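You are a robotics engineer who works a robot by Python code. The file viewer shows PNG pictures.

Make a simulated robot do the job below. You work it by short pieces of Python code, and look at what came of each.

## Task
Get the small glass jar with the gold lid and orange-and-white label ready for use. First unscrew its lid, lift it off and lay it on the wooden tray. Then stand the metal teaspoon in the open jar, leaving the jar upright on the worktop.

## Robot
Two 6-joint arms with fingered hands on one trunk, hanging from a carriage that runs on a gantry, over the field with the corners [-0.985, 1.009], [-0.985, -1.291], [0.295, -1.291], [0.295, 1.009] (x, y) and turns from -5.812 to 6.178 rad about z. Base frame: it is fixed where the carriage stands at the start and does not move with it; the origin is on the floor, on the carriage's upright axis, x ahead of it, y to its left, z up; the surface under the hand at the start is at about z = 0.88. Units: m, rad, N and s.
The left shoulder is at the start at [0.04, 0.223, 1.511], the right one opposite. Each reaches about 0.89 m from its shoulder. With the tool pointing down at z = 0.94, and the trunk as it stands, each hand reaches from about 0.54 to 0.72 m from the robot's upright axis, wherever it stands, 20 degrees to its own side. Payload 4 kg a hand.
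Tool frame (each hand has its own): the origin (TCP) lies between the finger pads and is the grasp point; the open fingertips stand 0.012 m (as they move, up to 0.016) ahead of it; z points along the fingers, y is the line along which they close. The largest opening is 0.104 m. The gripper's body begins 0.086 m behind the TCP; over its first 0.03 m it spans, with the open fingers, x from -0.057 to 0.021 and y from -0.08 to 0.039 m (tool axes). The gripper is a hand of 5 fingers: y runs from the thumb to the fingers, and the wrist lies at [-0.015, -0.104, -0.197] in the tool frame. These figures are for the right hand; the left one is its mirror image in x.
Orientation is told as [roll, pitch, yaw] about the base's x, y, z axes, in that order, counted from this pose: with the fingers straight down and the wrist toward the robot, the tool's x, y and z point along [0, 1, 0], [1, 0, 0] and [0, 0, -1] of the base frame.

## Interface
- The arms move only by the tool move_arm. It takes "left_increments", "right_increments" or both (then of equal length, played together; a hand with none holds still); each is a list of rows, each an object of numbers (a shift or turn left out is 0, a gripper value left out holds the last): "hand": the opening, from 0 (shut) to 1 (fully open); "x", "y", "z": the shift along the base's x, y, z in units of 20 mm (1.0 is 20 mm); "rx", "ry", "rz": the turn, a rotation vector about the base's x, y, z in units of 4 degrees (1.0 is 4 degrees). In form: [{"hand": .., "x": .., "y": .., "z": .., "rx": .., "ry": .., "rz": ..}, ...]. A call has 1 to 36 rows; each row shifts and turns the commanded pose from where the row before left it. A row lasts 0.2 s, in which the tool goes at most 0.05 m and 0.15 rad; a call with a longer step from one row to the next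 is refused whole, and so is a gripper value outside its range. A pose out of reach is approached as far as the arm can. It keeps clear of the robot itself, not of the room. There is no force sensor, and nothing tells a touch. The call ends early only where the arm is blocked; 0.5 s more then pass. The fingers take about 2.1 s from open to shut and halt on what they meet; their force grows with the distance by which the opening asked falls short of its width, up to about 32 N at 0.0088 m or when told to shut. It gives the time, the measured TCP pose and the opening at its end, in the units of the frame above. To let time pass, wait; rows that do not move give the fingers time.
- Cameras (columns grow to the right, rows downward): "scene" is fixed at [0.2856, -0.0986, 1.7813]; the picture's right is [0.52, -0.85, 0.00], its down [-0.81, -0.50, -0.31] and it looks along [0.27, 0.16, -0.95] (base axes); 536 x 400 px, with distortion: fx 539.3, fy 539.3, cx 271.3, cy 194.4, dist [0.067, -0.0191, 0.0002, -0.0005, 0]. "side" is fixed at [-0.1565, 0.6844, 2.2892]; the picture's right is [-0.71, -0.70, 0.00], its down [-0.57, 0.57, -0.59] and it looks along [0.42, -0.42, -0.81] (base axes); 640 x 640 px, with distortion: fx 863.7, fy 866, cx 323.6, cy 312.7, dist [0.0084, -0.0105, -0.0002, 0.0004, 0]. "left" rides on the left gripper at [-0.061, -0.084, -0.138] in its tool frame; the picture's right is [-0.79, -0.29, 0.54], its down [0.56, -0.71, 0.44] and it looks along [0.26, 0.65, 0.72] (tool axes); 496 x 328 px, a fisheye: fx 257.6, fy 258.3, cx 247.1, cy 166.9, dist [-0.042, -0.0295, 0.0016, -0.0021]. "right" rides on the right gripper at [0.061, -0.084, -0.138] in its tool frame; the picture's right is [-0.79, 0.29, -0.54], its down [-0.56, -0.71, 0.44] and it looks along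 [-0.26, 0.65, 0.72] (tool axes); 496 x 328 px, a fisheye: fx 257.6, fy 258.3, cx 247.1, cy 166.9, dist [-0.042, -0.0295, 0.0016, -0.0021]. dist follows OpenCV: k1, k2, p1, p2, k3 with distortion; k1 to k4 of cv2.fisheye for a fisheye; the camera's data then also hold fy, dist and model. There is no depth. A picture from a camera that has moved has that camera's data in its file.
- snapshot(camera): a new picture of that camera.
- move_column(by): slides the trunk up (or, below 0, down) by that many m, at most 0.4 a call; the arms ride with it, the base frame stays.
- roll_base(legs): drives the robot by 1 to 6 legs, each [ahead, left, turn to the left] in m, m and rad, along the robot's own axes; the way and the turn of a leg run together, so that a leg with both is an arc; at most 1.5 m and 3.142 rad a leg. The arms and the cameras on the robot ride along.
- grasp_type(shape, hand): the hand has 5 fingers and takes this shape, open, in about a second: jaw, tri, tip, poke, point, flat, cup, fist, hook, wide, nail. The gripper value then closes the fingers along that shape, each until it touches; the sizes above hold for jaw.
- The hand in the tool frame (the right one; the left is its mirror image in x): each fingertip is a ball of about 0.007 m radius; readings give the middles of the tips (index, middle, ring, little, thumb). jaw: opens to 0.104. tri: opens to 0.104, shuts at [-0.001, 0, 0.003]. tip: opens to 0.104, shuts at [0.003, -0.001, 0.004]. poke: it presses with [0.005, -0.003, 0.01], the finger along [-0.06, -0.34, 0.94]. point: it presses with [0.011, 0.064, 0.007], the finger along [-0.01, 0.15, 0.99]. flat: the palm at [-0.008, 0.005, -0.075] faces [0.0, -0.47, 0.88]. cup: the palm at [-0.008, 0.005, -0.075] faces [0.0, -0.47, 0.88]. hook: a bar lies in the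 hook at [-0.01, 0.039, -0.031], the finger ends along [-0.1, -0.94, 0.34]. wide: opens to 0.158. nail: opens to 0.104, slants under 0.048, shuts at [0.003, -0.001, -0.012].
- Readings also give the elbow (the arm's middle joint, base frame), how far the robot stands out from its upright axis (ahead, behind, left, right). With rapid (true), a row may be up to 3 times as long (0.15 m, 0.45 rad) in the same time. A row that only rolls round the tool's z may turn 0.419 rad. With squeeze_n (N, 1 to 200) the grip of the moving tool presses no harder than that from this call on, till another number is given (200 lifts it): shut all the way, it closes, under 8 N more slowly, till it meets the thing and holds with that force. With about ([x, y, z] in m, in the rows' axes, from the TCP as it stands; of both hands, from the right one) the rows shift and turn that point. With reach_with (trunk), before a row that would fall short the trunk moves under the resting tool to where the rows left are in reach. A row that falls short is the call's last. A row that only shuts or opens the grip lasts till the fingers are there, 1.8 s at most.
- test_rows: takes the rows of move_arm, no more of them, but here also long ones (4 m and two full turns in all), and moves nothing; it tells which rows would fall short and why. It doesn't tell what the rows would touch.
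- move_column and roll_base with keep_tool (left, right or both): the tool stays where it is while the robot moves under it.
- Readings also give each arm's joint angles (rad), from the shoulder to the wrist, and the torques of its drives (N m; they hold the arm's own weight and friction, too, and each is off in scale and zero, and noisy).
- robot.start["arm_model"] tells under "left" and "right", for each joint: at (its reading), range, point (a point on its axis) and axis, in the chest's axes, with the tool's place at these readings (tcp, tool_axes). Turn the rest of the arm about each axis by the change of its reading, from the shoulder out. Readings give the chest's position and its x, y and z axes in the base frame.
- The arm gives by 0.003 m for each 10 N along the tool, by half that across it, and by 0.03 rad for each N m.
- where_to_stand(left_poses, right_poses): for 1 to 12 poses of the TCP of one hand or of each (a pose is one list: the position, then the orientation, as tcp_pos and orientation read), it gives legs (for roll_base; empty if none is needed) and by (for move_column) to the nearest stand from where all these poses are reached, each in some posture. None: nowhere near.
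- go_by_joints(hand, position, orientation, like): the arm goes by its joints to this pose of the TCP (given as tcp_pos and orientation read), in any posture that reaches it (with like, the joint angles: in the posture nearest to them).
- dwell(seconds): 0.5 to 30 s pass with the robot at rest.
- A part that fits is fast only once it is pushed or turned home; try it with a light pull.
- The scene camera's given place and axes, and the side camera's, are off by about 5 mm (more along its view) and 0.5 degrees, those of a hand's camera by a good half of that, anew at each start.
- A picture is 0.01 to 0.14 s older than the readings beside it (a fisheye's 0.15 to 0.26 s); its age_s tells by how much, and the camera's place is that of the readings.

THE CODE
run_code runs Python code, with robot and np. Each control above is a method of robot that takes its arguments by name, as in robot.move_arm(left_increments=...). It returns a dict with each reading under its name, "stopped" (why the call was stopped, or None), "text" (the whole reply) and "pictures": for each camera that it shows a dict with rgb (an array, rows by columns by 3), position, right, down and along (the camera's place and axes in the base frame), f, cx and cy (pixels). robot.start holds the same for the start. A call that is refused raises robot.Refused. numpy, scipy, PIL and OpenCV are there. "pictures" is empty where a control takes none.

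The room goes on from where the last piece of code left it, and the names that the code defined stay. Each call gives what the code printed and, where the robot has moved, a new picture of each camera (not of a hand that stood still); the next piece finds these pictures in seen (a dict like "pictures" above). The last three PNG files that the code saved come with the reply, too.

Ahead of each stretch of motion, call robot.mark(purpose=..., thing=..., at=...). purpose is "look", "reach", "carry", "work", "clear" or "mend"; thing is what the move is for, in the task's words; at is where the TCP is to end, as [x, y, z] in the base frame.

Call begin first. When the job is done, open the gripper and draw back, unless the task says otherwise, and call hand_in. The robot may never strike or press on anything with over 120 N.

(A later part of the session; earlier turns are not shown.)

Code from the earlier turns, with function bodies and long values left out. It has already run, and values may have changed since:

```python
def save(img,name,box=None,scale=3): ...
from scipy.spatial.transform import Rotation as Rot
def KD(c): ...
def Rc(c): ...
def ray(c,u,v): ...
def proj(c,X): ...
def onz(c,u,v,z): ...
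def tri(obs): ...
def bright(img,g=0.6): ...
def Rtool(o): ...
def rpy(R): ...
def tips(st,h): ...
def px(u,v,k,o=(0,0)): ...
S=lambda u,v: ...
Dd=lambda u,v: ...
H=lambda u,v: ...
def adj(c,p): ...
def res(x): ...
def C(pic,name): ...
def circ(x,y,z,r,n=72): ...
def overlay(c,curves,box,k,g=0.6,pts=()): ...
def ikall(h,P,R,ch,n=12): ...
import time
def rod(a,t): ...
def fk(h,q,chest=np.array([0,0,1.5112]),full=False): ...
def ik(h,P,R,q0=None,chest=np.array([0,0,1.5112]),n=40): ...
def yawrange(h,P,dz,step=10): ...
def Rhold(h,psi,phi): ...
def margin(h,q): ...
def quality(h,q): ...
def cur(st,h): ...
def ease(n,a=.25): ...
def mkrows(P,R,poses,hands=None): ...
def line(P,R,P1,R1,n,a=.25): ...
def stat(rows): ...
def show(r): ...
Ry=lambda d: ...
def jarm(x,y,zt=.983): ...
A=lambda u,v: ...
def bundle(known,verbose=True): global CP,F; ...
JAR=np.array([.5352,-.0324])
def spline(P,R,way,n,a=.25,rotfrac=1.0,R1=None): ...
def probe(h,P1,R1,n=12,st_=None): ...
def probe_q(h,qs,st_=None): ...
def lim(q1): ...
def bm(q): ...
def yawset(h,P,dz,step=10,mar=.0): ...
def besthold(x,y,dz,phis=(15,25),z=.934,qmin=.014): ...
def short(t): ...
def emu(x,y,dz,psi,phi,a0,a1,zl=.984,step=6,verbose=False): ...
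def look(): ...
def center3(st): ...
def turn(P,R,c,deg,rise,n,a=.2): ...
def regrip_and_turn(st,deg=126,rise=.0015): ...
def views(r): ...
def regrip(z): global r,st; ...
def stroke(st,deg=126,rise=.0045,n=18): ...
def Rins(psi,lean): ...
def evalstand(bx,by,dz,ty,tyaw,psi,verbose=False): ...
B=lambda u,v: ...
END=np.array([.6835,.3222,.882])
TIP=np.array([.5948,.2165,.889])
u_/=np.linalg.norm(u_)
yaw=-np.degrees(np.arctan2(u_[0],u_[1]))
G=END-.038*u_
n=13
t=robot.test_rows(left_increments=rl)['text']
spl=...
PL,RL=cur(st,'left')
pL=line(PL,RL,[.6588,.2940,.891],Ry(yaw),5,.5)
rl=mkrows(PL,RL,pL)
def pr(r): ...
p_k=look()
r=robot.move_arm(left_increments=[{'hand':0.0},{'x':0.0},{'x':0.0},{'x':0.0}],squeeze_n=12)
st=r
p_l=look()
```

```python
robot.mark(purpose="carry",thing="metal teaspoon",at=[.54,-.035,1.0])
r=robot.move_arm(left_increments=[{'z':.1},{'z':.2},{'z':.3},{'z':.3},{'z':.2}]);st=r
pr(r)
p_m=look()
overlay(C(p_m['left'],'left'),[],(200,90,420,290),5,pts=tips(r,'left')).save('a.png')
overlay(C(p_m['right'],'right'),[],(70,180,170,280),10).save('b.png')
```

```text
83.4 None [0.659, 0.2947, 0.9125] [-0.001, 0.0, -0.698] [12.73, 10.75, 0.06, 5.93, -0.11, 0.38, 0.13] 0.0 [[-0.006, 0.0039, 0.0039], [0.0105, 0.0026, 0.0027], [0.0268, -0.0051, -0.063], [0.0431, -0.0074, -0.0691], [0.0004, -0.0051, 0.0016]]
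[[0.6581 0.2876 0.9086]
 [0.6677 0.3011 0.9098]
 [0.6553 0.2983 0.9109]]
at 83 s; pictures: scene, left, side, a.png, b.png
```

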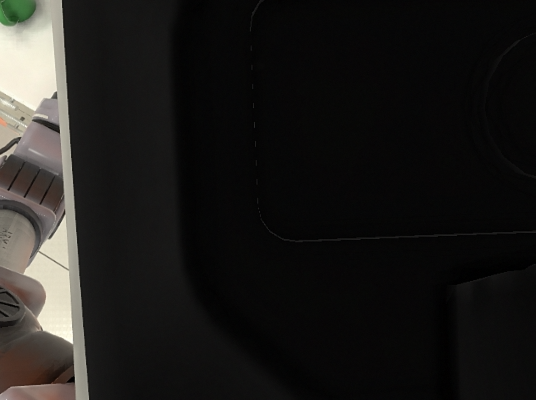

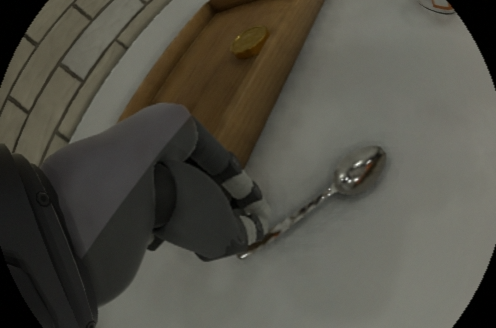

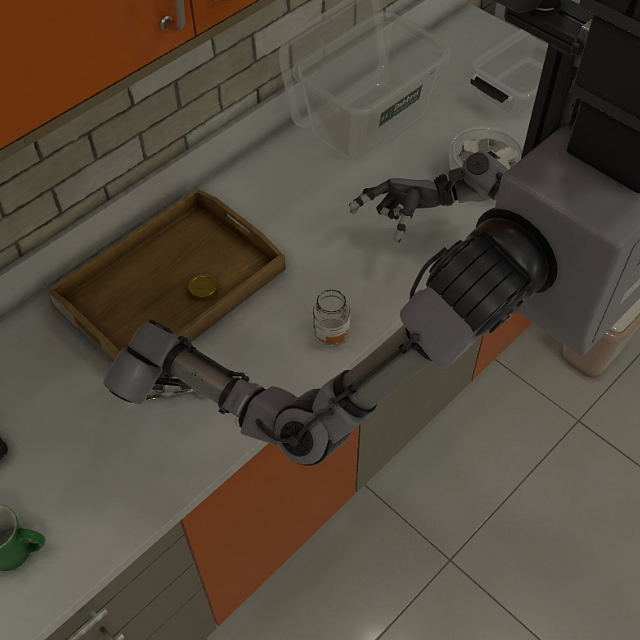

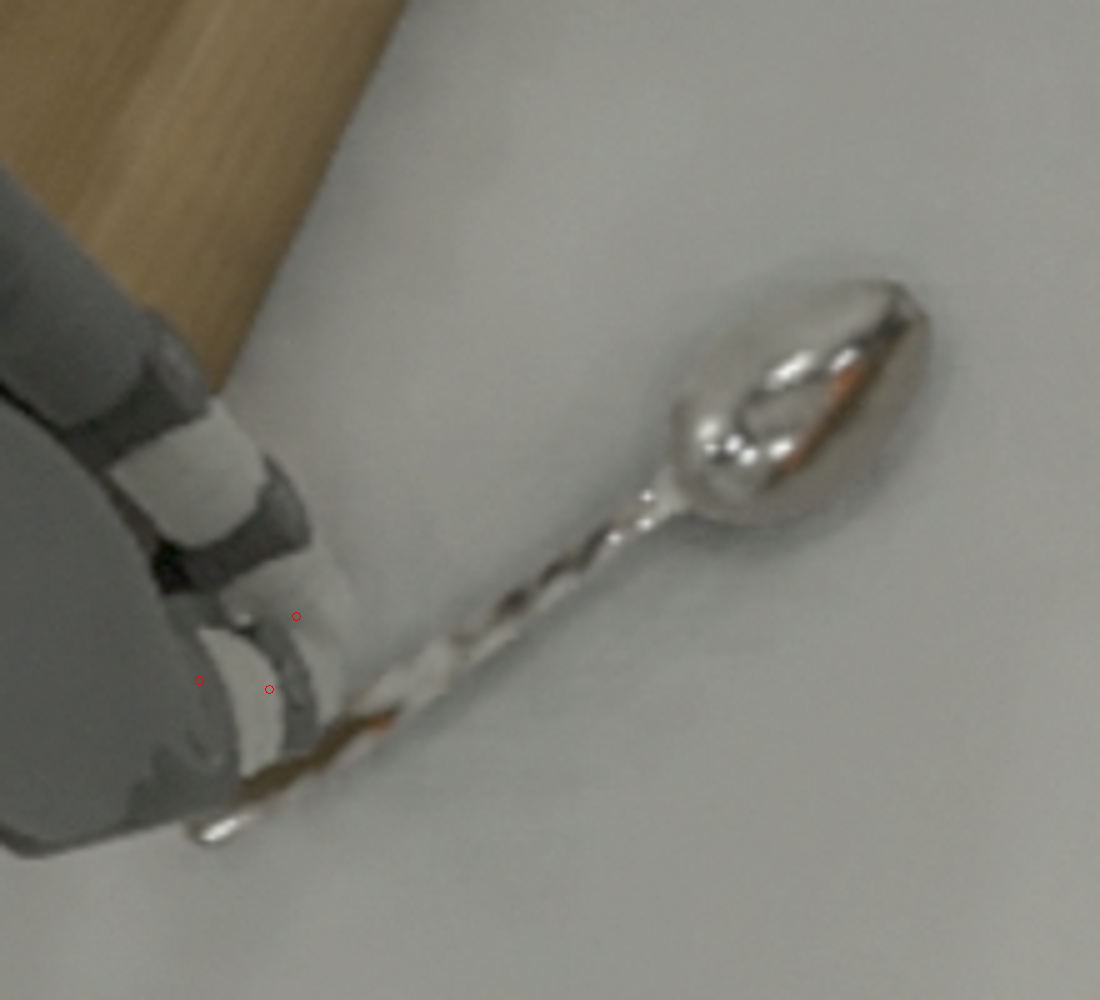

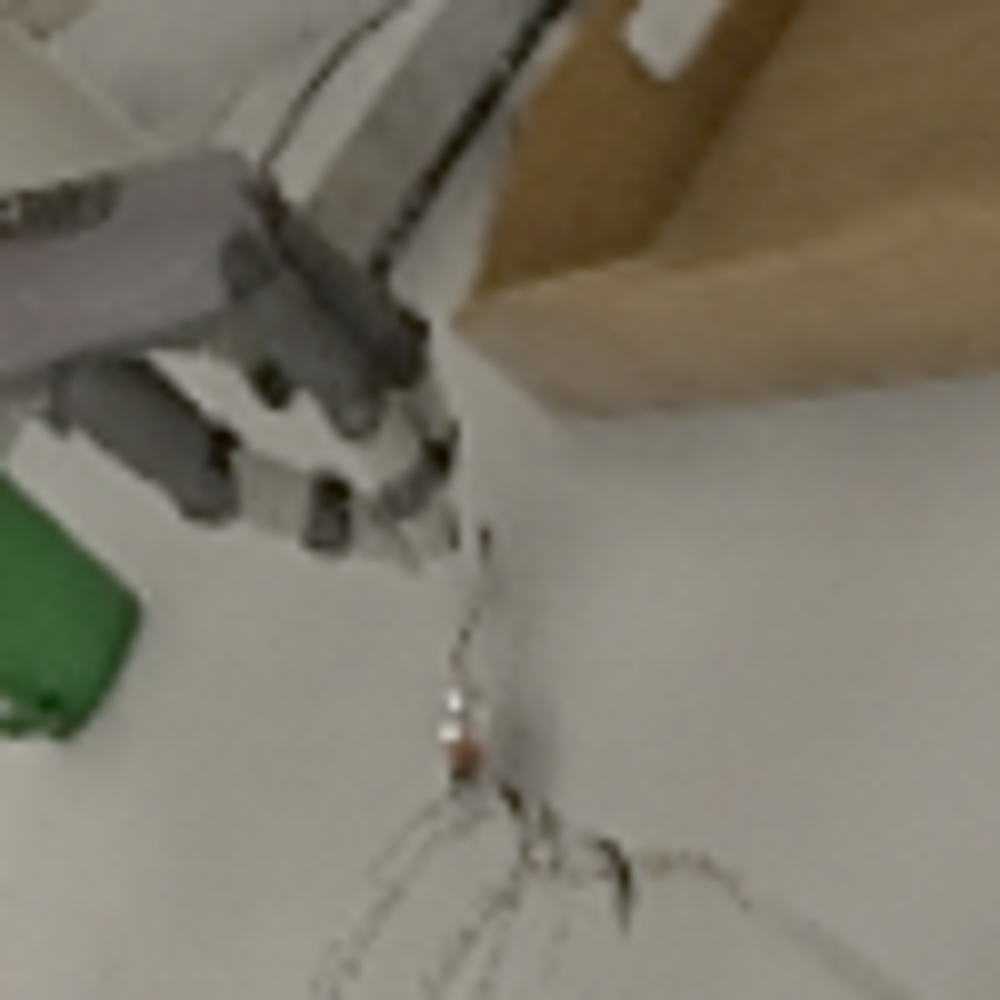

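```python
cl=C(p_m['left'],'left')
E1=onz(cl,*px(192,836,5,(200,90)),.882);T1=onz(cl,*px(915,297,5,(200,90)),.889);N1=onz(cl,*px(668,500,5,(200,90)),.890)
print(E1,N1,T1,np.linalg.norm(E1-T1))
u_=(E1-T1)*[1,1,0];u_/=np.linalg.norm(u_);yaw=-np.degrees(np.arctan2(u_[0],u_[1]));print(yaw)
ch=np.array(st['chest position'])
tip_t=np.array([-.114,-.001,-.014])
def erect(tipw,yaw0,yaw1,roll1,n,pw=2):
    out=[]
    for k in np.linspace(0,1,n+1)[1:]:
        R=Rtool([np.radians(roll1*k),0,np.radians(yaw0+(yaw1-yaw0)*k**pw)]);out.append((tipw-R@tip_t,R))
    return out
for y1 in(-40,-70,-100):
    q=st['left_joint angles'];print(y1)
    for p,R in erect(T1,yaw,y1,78,8):
        q,e=ik('left',p,R,q,ch);print('  ',p,round(e,4),q.round(2),round(bm(q),2),round(quality('left',q),3))
```

```text
[0.6772 0.3247 0.882 ] [0.6211 0.2527 0.89  ] [0.5944 0.2143 0.889 ] 0.13821500857584393
-36.85146691014789
-40
   [0.6641 0.3054 0.8945] 0.0002 [ 0.21  0.52  0.    1.31  0.9  -1.   -0.95] 0.72 0.077
   [0.6628 0.3032 0.9139] 0.0 [ 0.1   0.5   0.    1.49  0.72 -0.91 -0.87] 0.71 0.08
   [0.6596 0.2982 0.9325] 0.0002 [ 0.01  0.46  0.    1.62  0.52 -0.83 -0.82] 0.68 0.08
   [0.6547 0.2908 0.9499] 0.0001 [-0.06  0.41  0.    1.71  0.3  -0.73 -0.79] 0.63 0.081
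   [0.6481 0.2811 0.9655] 0.0001 [-0.13  0.33  0.    1.75  0.07 -0.62 -0.77] 0.55 0.074
   [0.6398 0.2695 0.9789] 0.0001 [-0.19  0.26  0.    1.76 -0.2  -0.47 -0.71] 0.48 0.053
   [0.6302 0.2564 0.9897] 0.0001 [-0.25  0.22  0.    1.68 -0.71 -0.27 -0.36] 0.44 0.017
   [0.6192 0.2423 0.9976] 0.0 [-0.3   0.33  0.    1.59 -1.7  -0.25  0.64] 0.55 0.023
-70
   [0.6649 0.3049 0.8945] 0.0002 [ 0.22  0.52  0.    1.3   0.9  -1.01 -0.96] 0.72 0.077
   [0.6657 0.3009 0.9139] 0.0 [ 0.12  0.5   0.    1.48  0.75 -0.93 -0.92] 0.71 0.079
   [0.6656 0.2932 0.9325] 0.0001 [ 0.03  0.47  0.    1.6   0.6  -0.84 -0.93] 0.69 0.079
   [0.6642 0.2823 0.9499] 0.0 [-0.04  0.44  0.    1.7   0.48 -0.74 -0.99] 0.66 0.077
   [0.6605 0.2688 0.9655] 0.0 [-0.12  0.41  0.    1.77  0.42 -0.62 -1.09] 0.63 0.072
   [0.6539 0.254  0.9789] 0.0001 [-0.2   0.4   0.    1.82  0.44 -0.46 -1.27] 0.62 0.061
   [0.6438 0.2391 0.9897] 0.0 [-0.28  0.42  0.    1.87  0.66 -0.3  -1.6 ] 0.64 0.042
   [0.6299 0.2261 0.9976] 0.0002 [-0.35  0.58  0.    1.9   1.47 -0.16 -2.39] 0.8 0.013
-100
   [0.6656 0.3043 0.8945] 0.0001 [ 0.22  0.52  0.    1.3   0.91 -1.01 -0.97] 0.72 0.077
   [0.6685 0.2985 0.9139] 0.0001 [ 0.13  0.5   0.    1.46  0.78 -0.94 -0.97] 0.71 0.079
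   [0.6712 0.2878 0.9325] 0.0 [ 0.06  0.48  0.    1.59  0.69 -0.86 -1.03] 0.7 0.078
   [0.6725 0.2726 0.9499] 0.0 [-0.02  0.47  0.    1.68  0.67 -0.77 -1.18] 0.69 0.073
   [0.6702 0.2543 0.9655] 0.0001 [-0.09  0.49  0.    1.76  0.77 -0.66 -1.41] 0.71 0.064
   [0.6629 0.235  0.9789] 0.0 [-0.17  0.56  0.    1.81  1.08 -0.54 -1.8 ] 0.78 0.047
   [0.6496 0.2179 0.9897] 0.0 [-0.21  0.71  0.    1.77  1.74 -0.52 -2.47] 0.93 0.035
   [0.6311 0.2068 0.9976] 0.017 [-0.16  0.78  0.    1.56  2.28 -0.83 -3.  ] 1.0 0.064
at 83 s; pictures: none, as the robot has not moved
```

```python
def pathq(ch,y1,pw,roll1,psi,lean=12,verbose=False):
    pp=[(T1-Ry(yaw)@tip_t,Ry(yaw))]+erect(T1,yaw,y1,roll1,7,pw)
    Rj=Rins(psi,lean)
    top=np.r_[JAR,1.0]-Rj@tip_t
    pp+=line(*pp[-1],top,Rj,5,1e-3)+line(top,Rj,top-[0,0,.11],Rj,2,1e-3)
    q=st['left_joint angles'];W=[];dq=0
    for i,(p,R) in enumerate(pp):
        q0=np.array(q);q,e=ik('left',p,R,q,ch,25)
        if i: dq=max(dq,np.abs(q-q0).max())
        W.append((e,bm(q),quality('left',q),3.0+q[6],2.513-q[3],abs(q[5])))
        if verbose: print('  ',p,round(e,4),q.round(2),round(bm(q),2),round(quality('left',q),3))
    W=np.array(W);return W[:,0].max(),W[:,1:].min(0),dq
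t0=time.time();out=[]
for bx in(.14,.03):
  for by in(-.151,-.10):
    for dz in(-.078,-.14):
      ch_=np.array([bx,by,1.5112+dz])
      for y1,pw in((-85,1),(-100,1),(-115,1),(-100,.7)):
        for psi in(-115,):
            e,w,dq=pathq(ch_,y1,pw,72,psi)
            print(bx,by,dz,y1,pw,psi,round(e,4),w.round(2),round(dq,2))
print(time.time()-t0)
```

```text
0.14 -0.151 -0.078 -85 1 -115 0.0002 [0.37 0.03 0.25 0.2  0.47] 0.62
0.14 -0.151 -0.078 -100 1 -115 0.0002 [0.37 0.05 0.15 0.2  0.74] 0.49
0.14 -0.151 -0.078 -115 1 -115 0.0002 [0.37 0.06 0.06 0.2  0.92] 0.4
0.14 -0.151 -0.078 -100 0.7 -115 0.0002 [0.37 0.05 0.15 0.2  0.76] 0.44
0.14 -0.151 -0.14 -85 1 -115 0.0002 [0.39 0.02 0.46 0.06 0.34] 0.61
0.14 -0.151 -0.14 -100 1 -115 0.0002 [0.39 0.04 0.27 0.06 0.63] 0.58
0.14 -0.151 -0.14 -115 1 -115 0.0001 [0.39 0.05 0.19 0.06 0.82] 0.42
0.14 -0.151 -0.14 -100 0.7 -115 0.0001 [0.39 0.04 0.27 0.06 0.63] 0.52
0.14 -0.1 -0.078 -85 1 -115 0.0001 [0.09 0.03 0.24 0.2  0.49] 0.49
0.14 -0.1 -0.078 -100 1 -115 0.0002 [0.09 0.05 0.24 0.2  0.76] 0.48
0.14 -0.1 -0.078 -115 1 -115 0.0002 [0.09 0.07 0.16 0.2  0.98] 0.4
0.14 -0.1 -0.078 -100 0.7 -115 0.0002 [0.09 0.05 0.24 0.2  0.78] 0.43
0.14 -0.1 -0.14 -85 1 -115 0.0002 [0.03 0.04 0.43 0.06 0.46] 0.4
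0.14 -0.1 -0.14 -100 1 -115 0.0001 [0.03 0.05 0.43 0.06 0.67] 0.52
0.14 -0.1 -0.14 -115 1 -115 0.0002 [0.03 0.06 0.31 0.06 0.92] 0.44
0.14 -0.1 -0.14 -100 0.7 -115 0.0001 [0.03 0.05 0.43 0.06 0.67] 0.46
0.03 -0.151 -0.078 -85 1 -115 1.426 [ 0.33  0.   -0.    0.94  0.19] 3.34
0.03 -0.151 -0.078 -100 1 -115 1.2969 [ 0.32  0.01 -0.    0.52  0.8 ] 1.92
0.03 -0.151 -0.078 -115 1 -115 1.3435 [ 0.32  0.   -0.    0.37  0.68] 2.03
0.03 -0.151 -0.078 -100 0.7 -115 0.0422 [0.32 0.01 0.18 0.52 0.98] 0.44
0.03 -0.151 -0.14 -85 1 -115 0.0097 [0.33 0.02 0.46 0.39 0.68] 0.37
0.03 -0.151 -0.14 -100 1 -115 0.0097 [0.33 0.02 0.39 0.39 0.96] 0.38
0.03 -0.151 -0.14 -115 1 -115 0.0097 [0.33 0.02 0.21 0.39 1.12] 0.34
0.03 -0.151 -0.14 -100 0.7 -115 0.0097 [0.33 0.01 0.39 0.39 0.97] 0.42
0.03 -0.1 -0.078 -85 1 -115 0.0197 [0.13 0.   0.25 0.52 0.68] 0.38
0.03 -0.1 -0.078 -100 1 -115 0.0197 [0.13 0.   0.25 0.52 0.92] 0.38
0.03 -0.1 -0.078 -115 1 -115 0.0197 [0.13 0.   0.1  0.52 0.93] 0.38
0.03 -0.1 -0.078 -100 0.7 -115 1.3238 [ 0.13  0.   -0.    0.52  0.84] 2.05
0.03 -0.1 -0.14 -85 1 -115 0.0001 [0.1  0.04 0.44 0.39 0.71] 0.33
0.03 -0.1 -0.14 -100 1 -115 0.0001 [0.1  0.04 0.44 0.39 0.95] 0.36
0.03 -0.1 -0.14 -115 1 -115 0.0002 [0.1  0.04 0.31 0.39 1.13] 0.34
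0.03 -0.1 -0.14 -100 0.7 -115 0.0002 [0.1  0.04 0.44 0.39 0.95] 0.32
1.0999503135681152
at 83 s; pictures: none, as the robot has not moved
```

```python
PINp=E1-.023*u_;TC=PINp-Ry(yaw)@np.array([-.0035,-.0015,0]);print(PINp,TC)
robot.mark(purpose="mend",thing="metal teaspoon, which the pads missed",at=[float(TC[0]),float(TC[1]),.875])
PL,RL=cur(st,'left')
r=robot.move_arm(left_increments=mkrows(PL,RL,line(PL,RL,[TC[0]-.002,TC[1]-.002,.94],Ry(yaw),3,.5)))
r=robot.grasp_type(shape='nail',hand='left');st=r
PL,RL=cur(st,'left')
pL=line(PL,RL,[TC[0],TC[1],.925],Ry(yaw),8,.5)
pL+=line(*pL[-1],[TC[0],TC[1],.890],Ry(yaw),5,.5)
rl=mkrows(PL,RL,pL,[.2]+[None]*12)
r=robot.move_arm(left_increments=rl,squeeze_n=5);st=r;pr(r)
p_n=look()
spl=np.linspace(E1,N1,20)
overlay(C(p_n['left'],'left'),[spl],(200,100,420,290),5.5,pts=tips(r,'left')).save('a.png')
overlay(C(p_n['right'],'right'),[],(70,180,170,280),10).save('b.png')
```

```text
[0.6634 0.3063 0.882 ] [0.6667 0.3082 0.882 ]
90.2 None [0.6667, 0.3073, 0.8906] [0.001, 0.0, -0.642] [14.01, 9.89, 0.07, 5.77, -0.15, 0.42, 0.18] 0.0206 [[-0.0069, 0.0176, -0.0116], [0.0111, -0.0035, -0.0467], [0.0265, -0.0073, -0.0548], [0.0428, -0.01, -0.0622], [-0.0011, -0.019, -0.0128]]
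[[0.6767 0.2912 0.9022]
 [0.6705 0.3182 0.9373]
 [0.6508 0.3178 0.9034]]
at 90 s; pictures: scene, left, side, a.png, b.png
```

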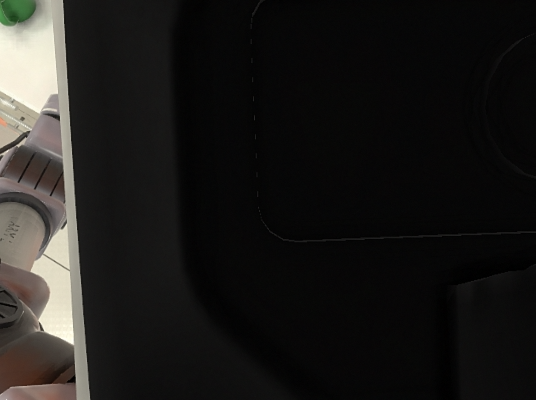

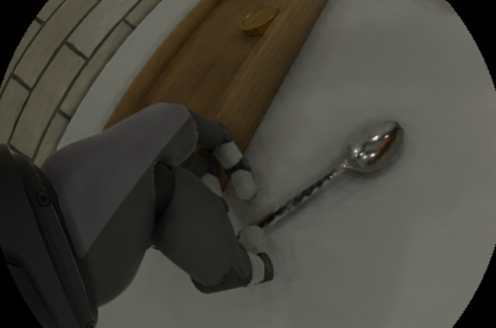

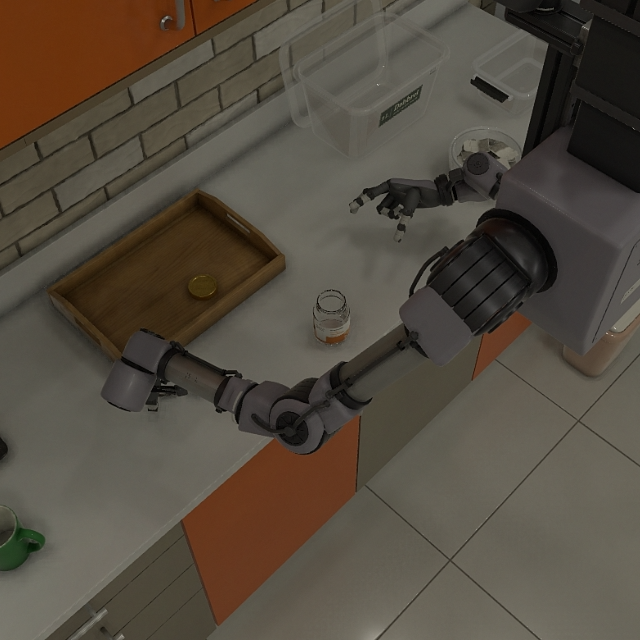

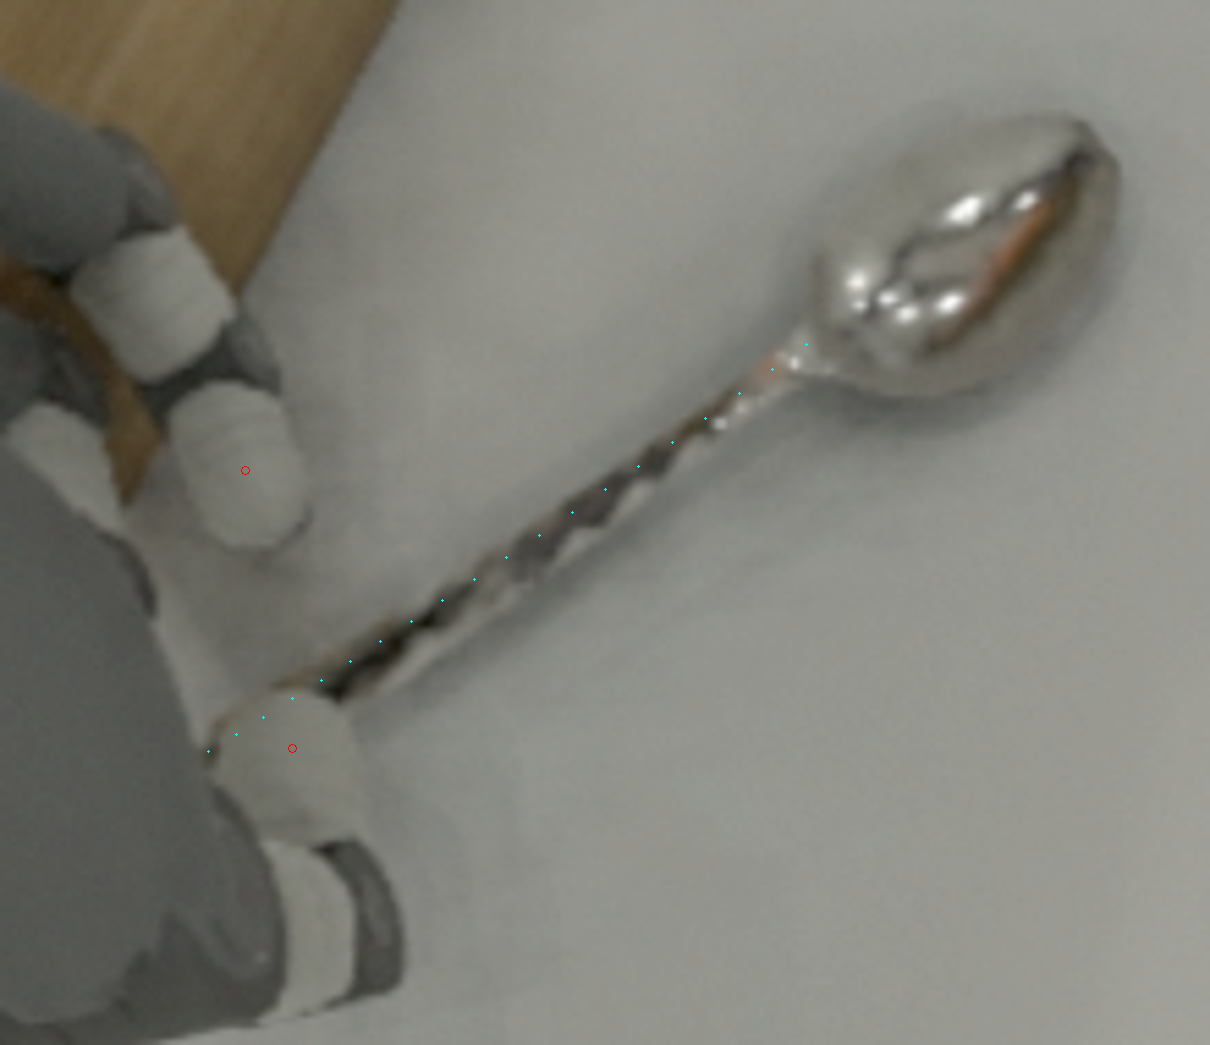

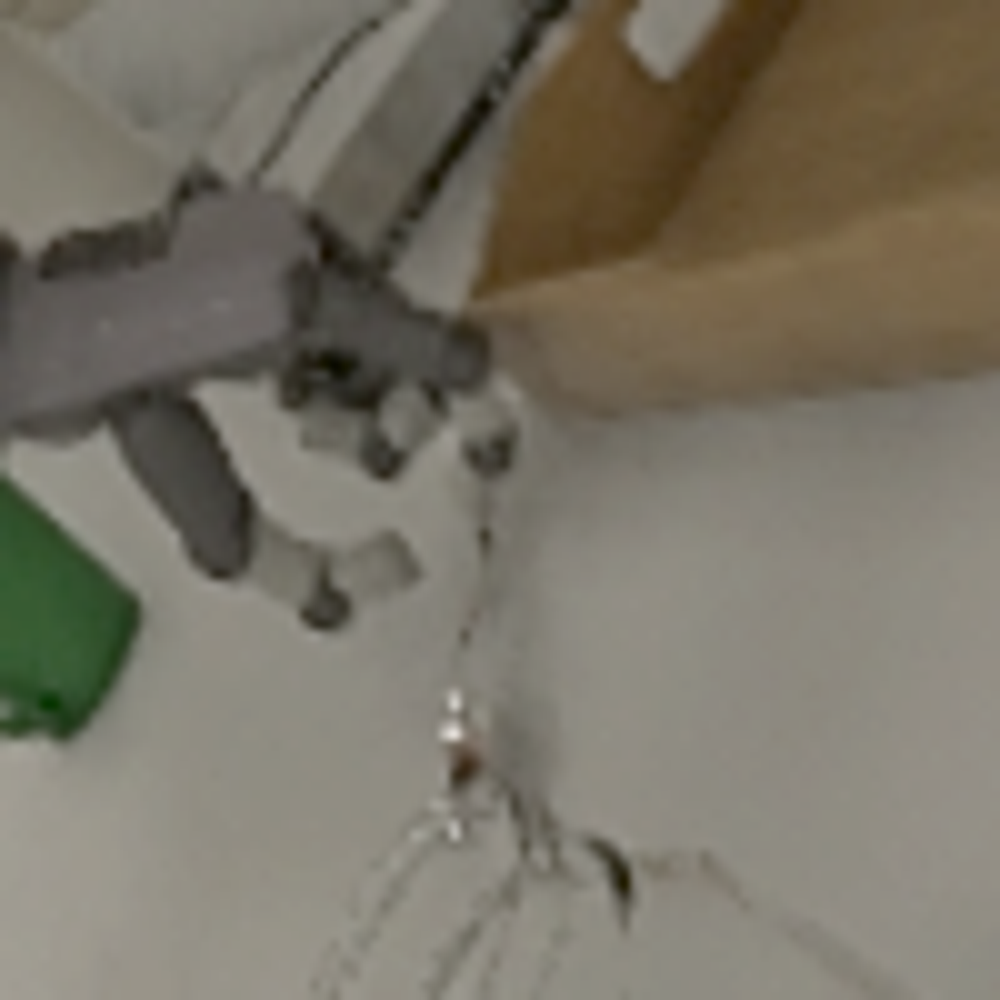

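```python
PL,RL=cur(st,'left')
robot.mark(purpose="reach",thing="metal teaspoon",at=[float(TC[0]),float(TC[1]),.875])
rl=mkrows(PL,RL,line(PL,RL,[.6662,.3082,.8725],RL,4,.5))+[{'x':0.0},{'hand':0.0}]+[{'x':0.0}]*5
r=robot.move_arm(left_increments=rl,squeeze_n=5);st=r;pr(r)
p_o=look()
overlay(C(p_o['left'],'left'),[spl],(200,90,420,290),5.5,pts=tips(r,'left')).save('a.png')
overlay(C(p_o['right'],'right'),[],(70,180,170,280),10).save('b.png')
```

```text
92.9 None [0.668, 0.3098, 0.8735] [-0.001, -0.004, -0.641] [11.9, 9.28, 0.08, 5.14, -0.23, 0.21, 0.14] 0.004 [[-0.0066, 0.005, -0.0131], [0.0099, -0.0036, -0.0527], [0.0262, -0.007, -0.061], [0.0416, -0.0094, -0.0666], [-0.0008, -0.0127, -0.0135]]
[[0.668  0.3016 0.8866]
 [0.6709 0.3201 0.9262]
 [0.6573 0.3168 0.8869]]
at 93 s; pictures: scene, left, side, a.png, b.png
```

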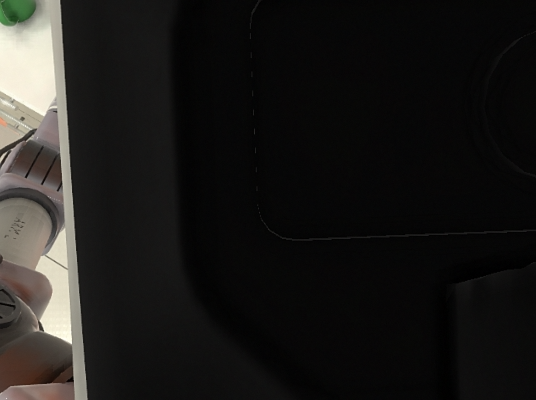

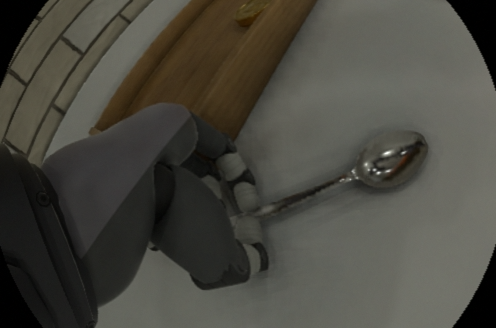

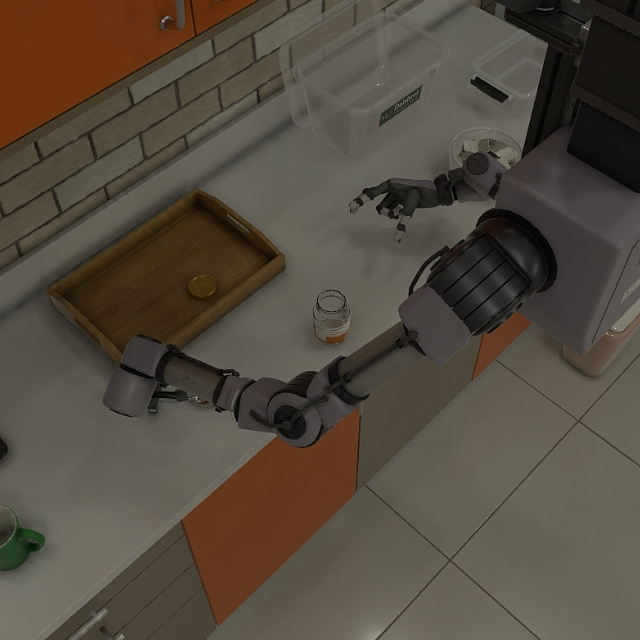

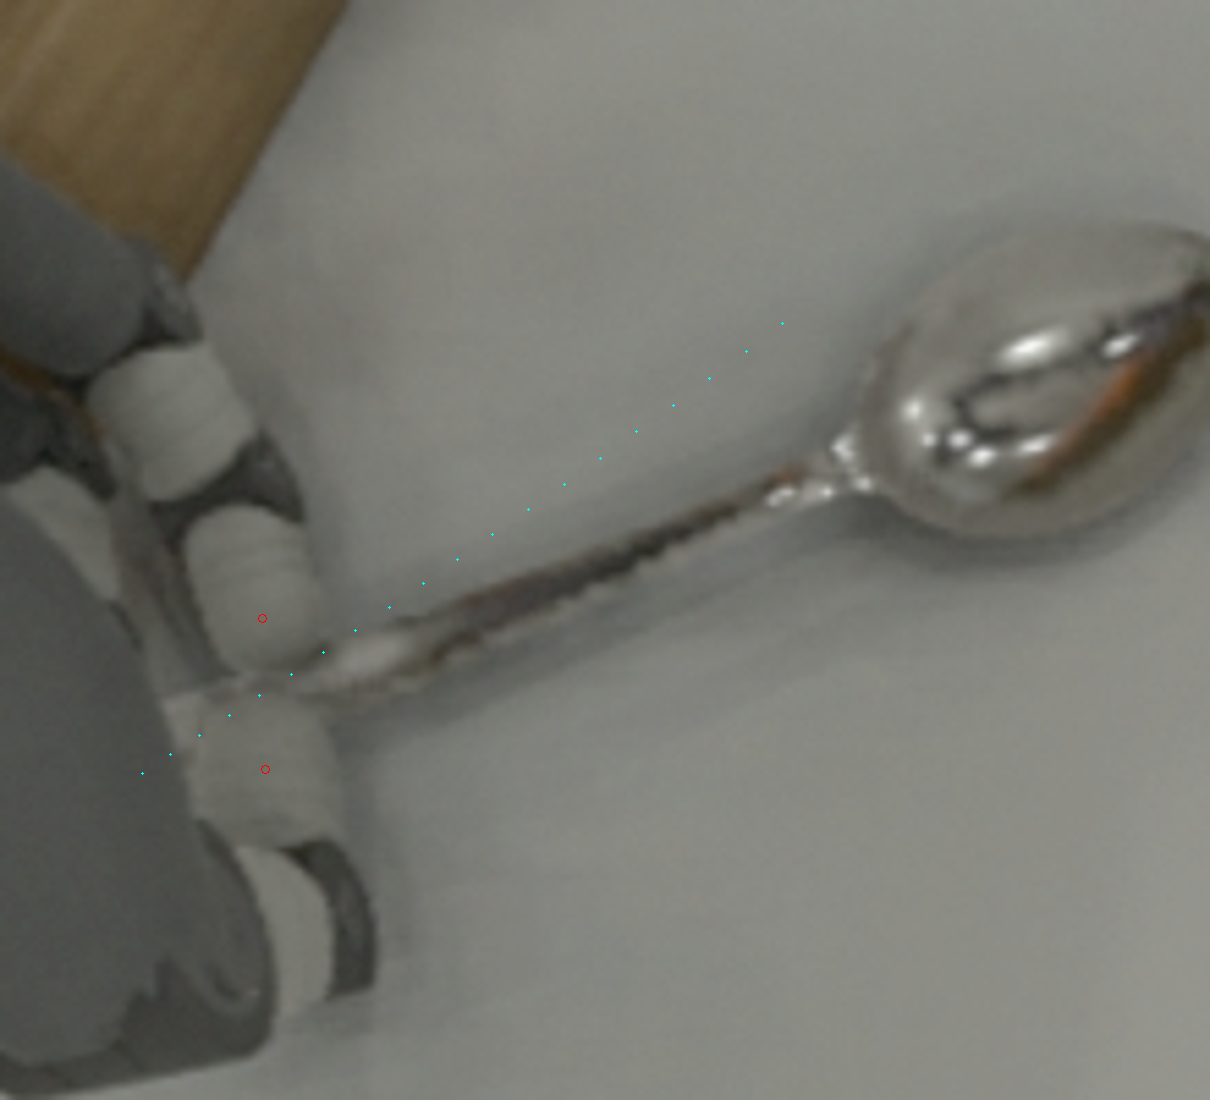

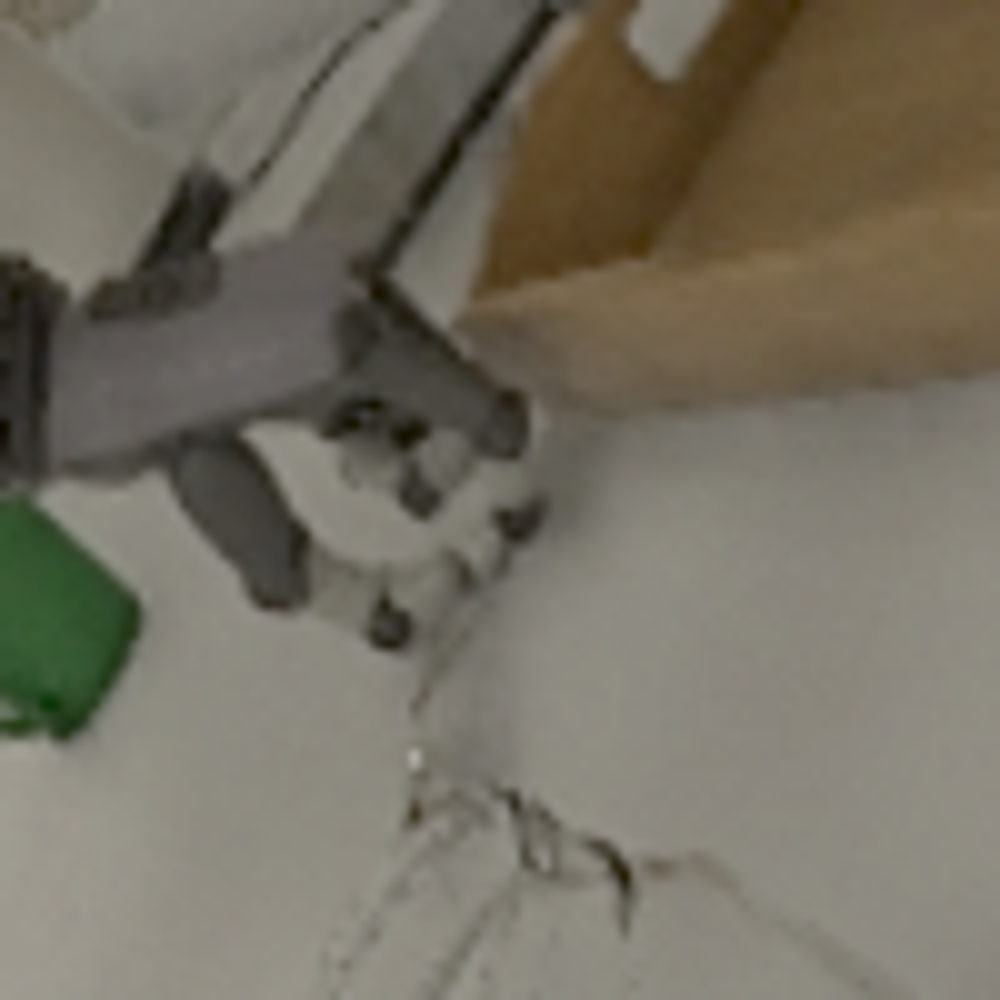

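```python
PL,RL=cur(st,'left');cl=C(p_o['left'],'left')
T2=onz(cl,427.5,143,.8895);N2=onz(cl,*px(858,462,5.5,(200,90)),.891);pin=tips(st,'left')[[0,4]].mean(0)
tip_t=RL.T@(T2-PL);print(T2,N2,pin,tip_t,np.linalg.norm(T2-pin))
us=(pin-T2)*[1,1,0];us/=np.linalg.norm(us);axr=np.cross(us,[0,0,1.]);print(us,axr,np.degrees(np.arctan2(us[0],us[1])))
R_0=RL.copy()
def tiph(e): return .8805+.009*max(0,1-e/45)**2+min(e,10)/10*.002+max(0,e-45)/25*.002
def erpose(e,dyaw,slide=np.zeros(3)):
    R=Rot.from_euler('z',dyaw,degrees=True).as_matrix()@Rot.from_rotvec(axr*np.radians(e)).as_matrix()@R_0
    return np.r_[T2[:2],tiph(e)]+slide-R@tip_t,R
print(erpose(0,0)[0],PL)
ch=np.array(st['chest position'])
for dy in(-40,-55,-70):
    q=st['left_joint angles'];print(dy)
    for k in np.linspace(0,1,7)[1:]:
        p,R=erpose(72*k,dy*k**1.15);q,e=ik('left',p,R,q,ch);print('  ',p,round(e,4),q.round(2),round(bm(q),2),round(quality('left',q),3),np.degrees(rpy(R)).round())
```

```text
[0.572  0.2366 0.8895] [0.6073 0.2655 0.891 ] [0.6627 0.3092 0.8868] [-0.1162 -0.0331 -0.016 ] 0.1162361487475308
[ 0.7806  0.625  -0.    ] [ 0.625  -0.7806  0.    ] 51.318199643047606
[0.668  0.3098 0.8735] [0.668  0.3098 0.8735]
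-40
   [0.6747 0.3014 0.8968] 0.0 [ 0.24  0.53  0.    1.27  1.01 -0.99 -1.1 ] 0.74 0.072 [ 12.  -3. -42.]
   [0.677  0.2877 0.919 ] 0.0002 [ 0.11  0.55  0.    1.46  1.02 -0.86 -1.21] 0.76 0.068 [ 23.  -6. -49.]
   [0.6732 0.2717 0.9409] 0.0001 [-0.01  0.58  0.    1.6   1.1  -0.71 -1.39] 0.8 0.057 [ 35.  -9. -58.]
   [0.6627 0.2556 0.9618] 0.0 [-0.12  0.65  0.    1.7   1.35 -0.56 -1.71] 0.87 0.042 [ 47. -11. -67.]
   [0.6461 0.2418 0.9803] 0.0 [-0.21  0.77  0.    1.7   1.95 -0.47 -2.34] 0.99 0.031 [ 59. -13. -77.]
   [0.6244 0.2325 0.9946] 0.0027 [-0.23  0.83  0.    1.55  2.54 -0.67 -3.  ] 1.05 0.061 [ 71. -14. -87.]
-55
   [0.6768 0.2979 0.8968] 0.0 [ 0.25  0.52  0.    1.26  1.02 -1.01 -1.15] 0.74 0.072 [ 12.  -3. -44.]
   [0.6805 0.2798 0.919 ] 0.0001 [ 0.14  0.54  0.    1.43  1.07 -0.91 -1.31] 0.75 0.07 [ 23.  -6. -54.]
   [0.6766 0.2595 0.9409] 0.0002 [ 0.03  0.59  0.    1.56  1.23 -0.8  -1.56] 0.81 0.06 [ 35.  -9. -64.]
   [0.6646 0.2405 0.9618] 0.0 [-0.06  0.68  0.    1.63  1.57 -0.71 -1.95] 0.9 0.049 [ 47. -11. -76.]
   [0.6455 0.2261 0.9803] 0.0001 [-0.11  0.77  0.    1.57  2.06 -0.76 -2.5 ] 0.99 0.054 [ 59. -13. -89.]
   [0.6216 0.2191 0.9946] 0.0001 [-0.09  0.8   0.    1.4   2.39 -1.03 -2.93] 1.02 0.069 [  71.  -14. -102.]
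-70
   [0.6788 0.2944 0.8968] 0.0 [ 0.27  0.52  0.    1.24  1.04 -1.03 -1.19] 0.73 0.072 [ 12.  -3. -46.]
   [0.6834 0.2717 0.919 ] 0.0001 [ 0.17  0.54  0.    1.41  1.12 -0.96 -1.39] 0.75 0.071 [ 23.  -6. -58.]
   [0.6786 0.247  0.9409] 0.0 [ 0.08  0.59  0.    1.52  1.33 -0.9  -1.7 ] 0.81 0.064 [ 35.  -9. -71.]
   [0.664  0.2253 0.9618] 0.0 [ 0.01  0.68  0.    1.55  1.68 -0.89 -2.11] 0.9 0.06 [ 47. -11. -86.]
   [0.6416 0.2108 0.9803] 0.0 [ 0.    0.74  0.    1.45  2.06 -1.05 -2.57] 0.96 0.068 [  59.  -13. -101.]
   [0.6154 0.2068 0.9946] 0.0 [ 0.08  0.74  0.    1.22  2.25 -1.4  -2.91] 0.95 0.063 [  71.  -14. -117.]
at 93 s; pictures: none, as the robot has not moved
```

```python
def ep(e): return erpose(e,-50*(e/72)**1.15)
pL=[ep(20*k) for k in ease(7,.4)]
pL=[(p+[0,0,.001],R) for p,R in pL]
rl=mkrows(PL,RL,pL);print(stat(rl))
robot.mark(purpose="carry",thing="metal teaspoon",at=[.54,-.035,1.0])
r=robot.move_arm(left_increments=rl);st=r;pr(r)
p_p=look()
def spoonviews(pc,r,tt,boxr=(50,170,170,300)):
    P,R=cur(r,'left');pin=tips(r,'left')[[0,4]].mean(0);ln=np.linspace(pin,P+R@tt,15)
    overlay(C(pc['left'],'left'),[ln],(200,90,460,290),4.5).save('a.png')
    overlay(C(pc['right'],'right'),[ln],boxr,8).save('b.png')
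    c=proj(C(pc['side'],'side'),ln.mean(0))[0].astype(int)
    overlay(C(pc['side'],'side'),[ln],(c[0]-55,c[1]-55,c[0]+55,c[1]+55),8).save('c.png')
spoonviews(p_p,r,tip_t)
```

```text
(np.float64(0.010880319945663365), np.float64(0.09629927851008378))
94.9 None [0.6781, 0.288, 0.9124] [0.343, -0.086, -0.864] [11.28, 10.5, 0.0, 5.95, -0.15, 0.51, 0.14] 0.002 [[-0.0066, 0.005, -0.0131], [0.0103, -0.0028, -0.0569], [0.0267, -0.0048, -0.0644], [0.043, -0.0087, -0.0683], [0.0, -0.0112, -0.0133]]
[[0.6727 0.278  0.9229]
 [0.6659 0.2877 0.969 ]
 [0.6668 0.2944 0.9239]]
at 95 s; pictures: scene, left, side, a.png, b.png, c.png
```

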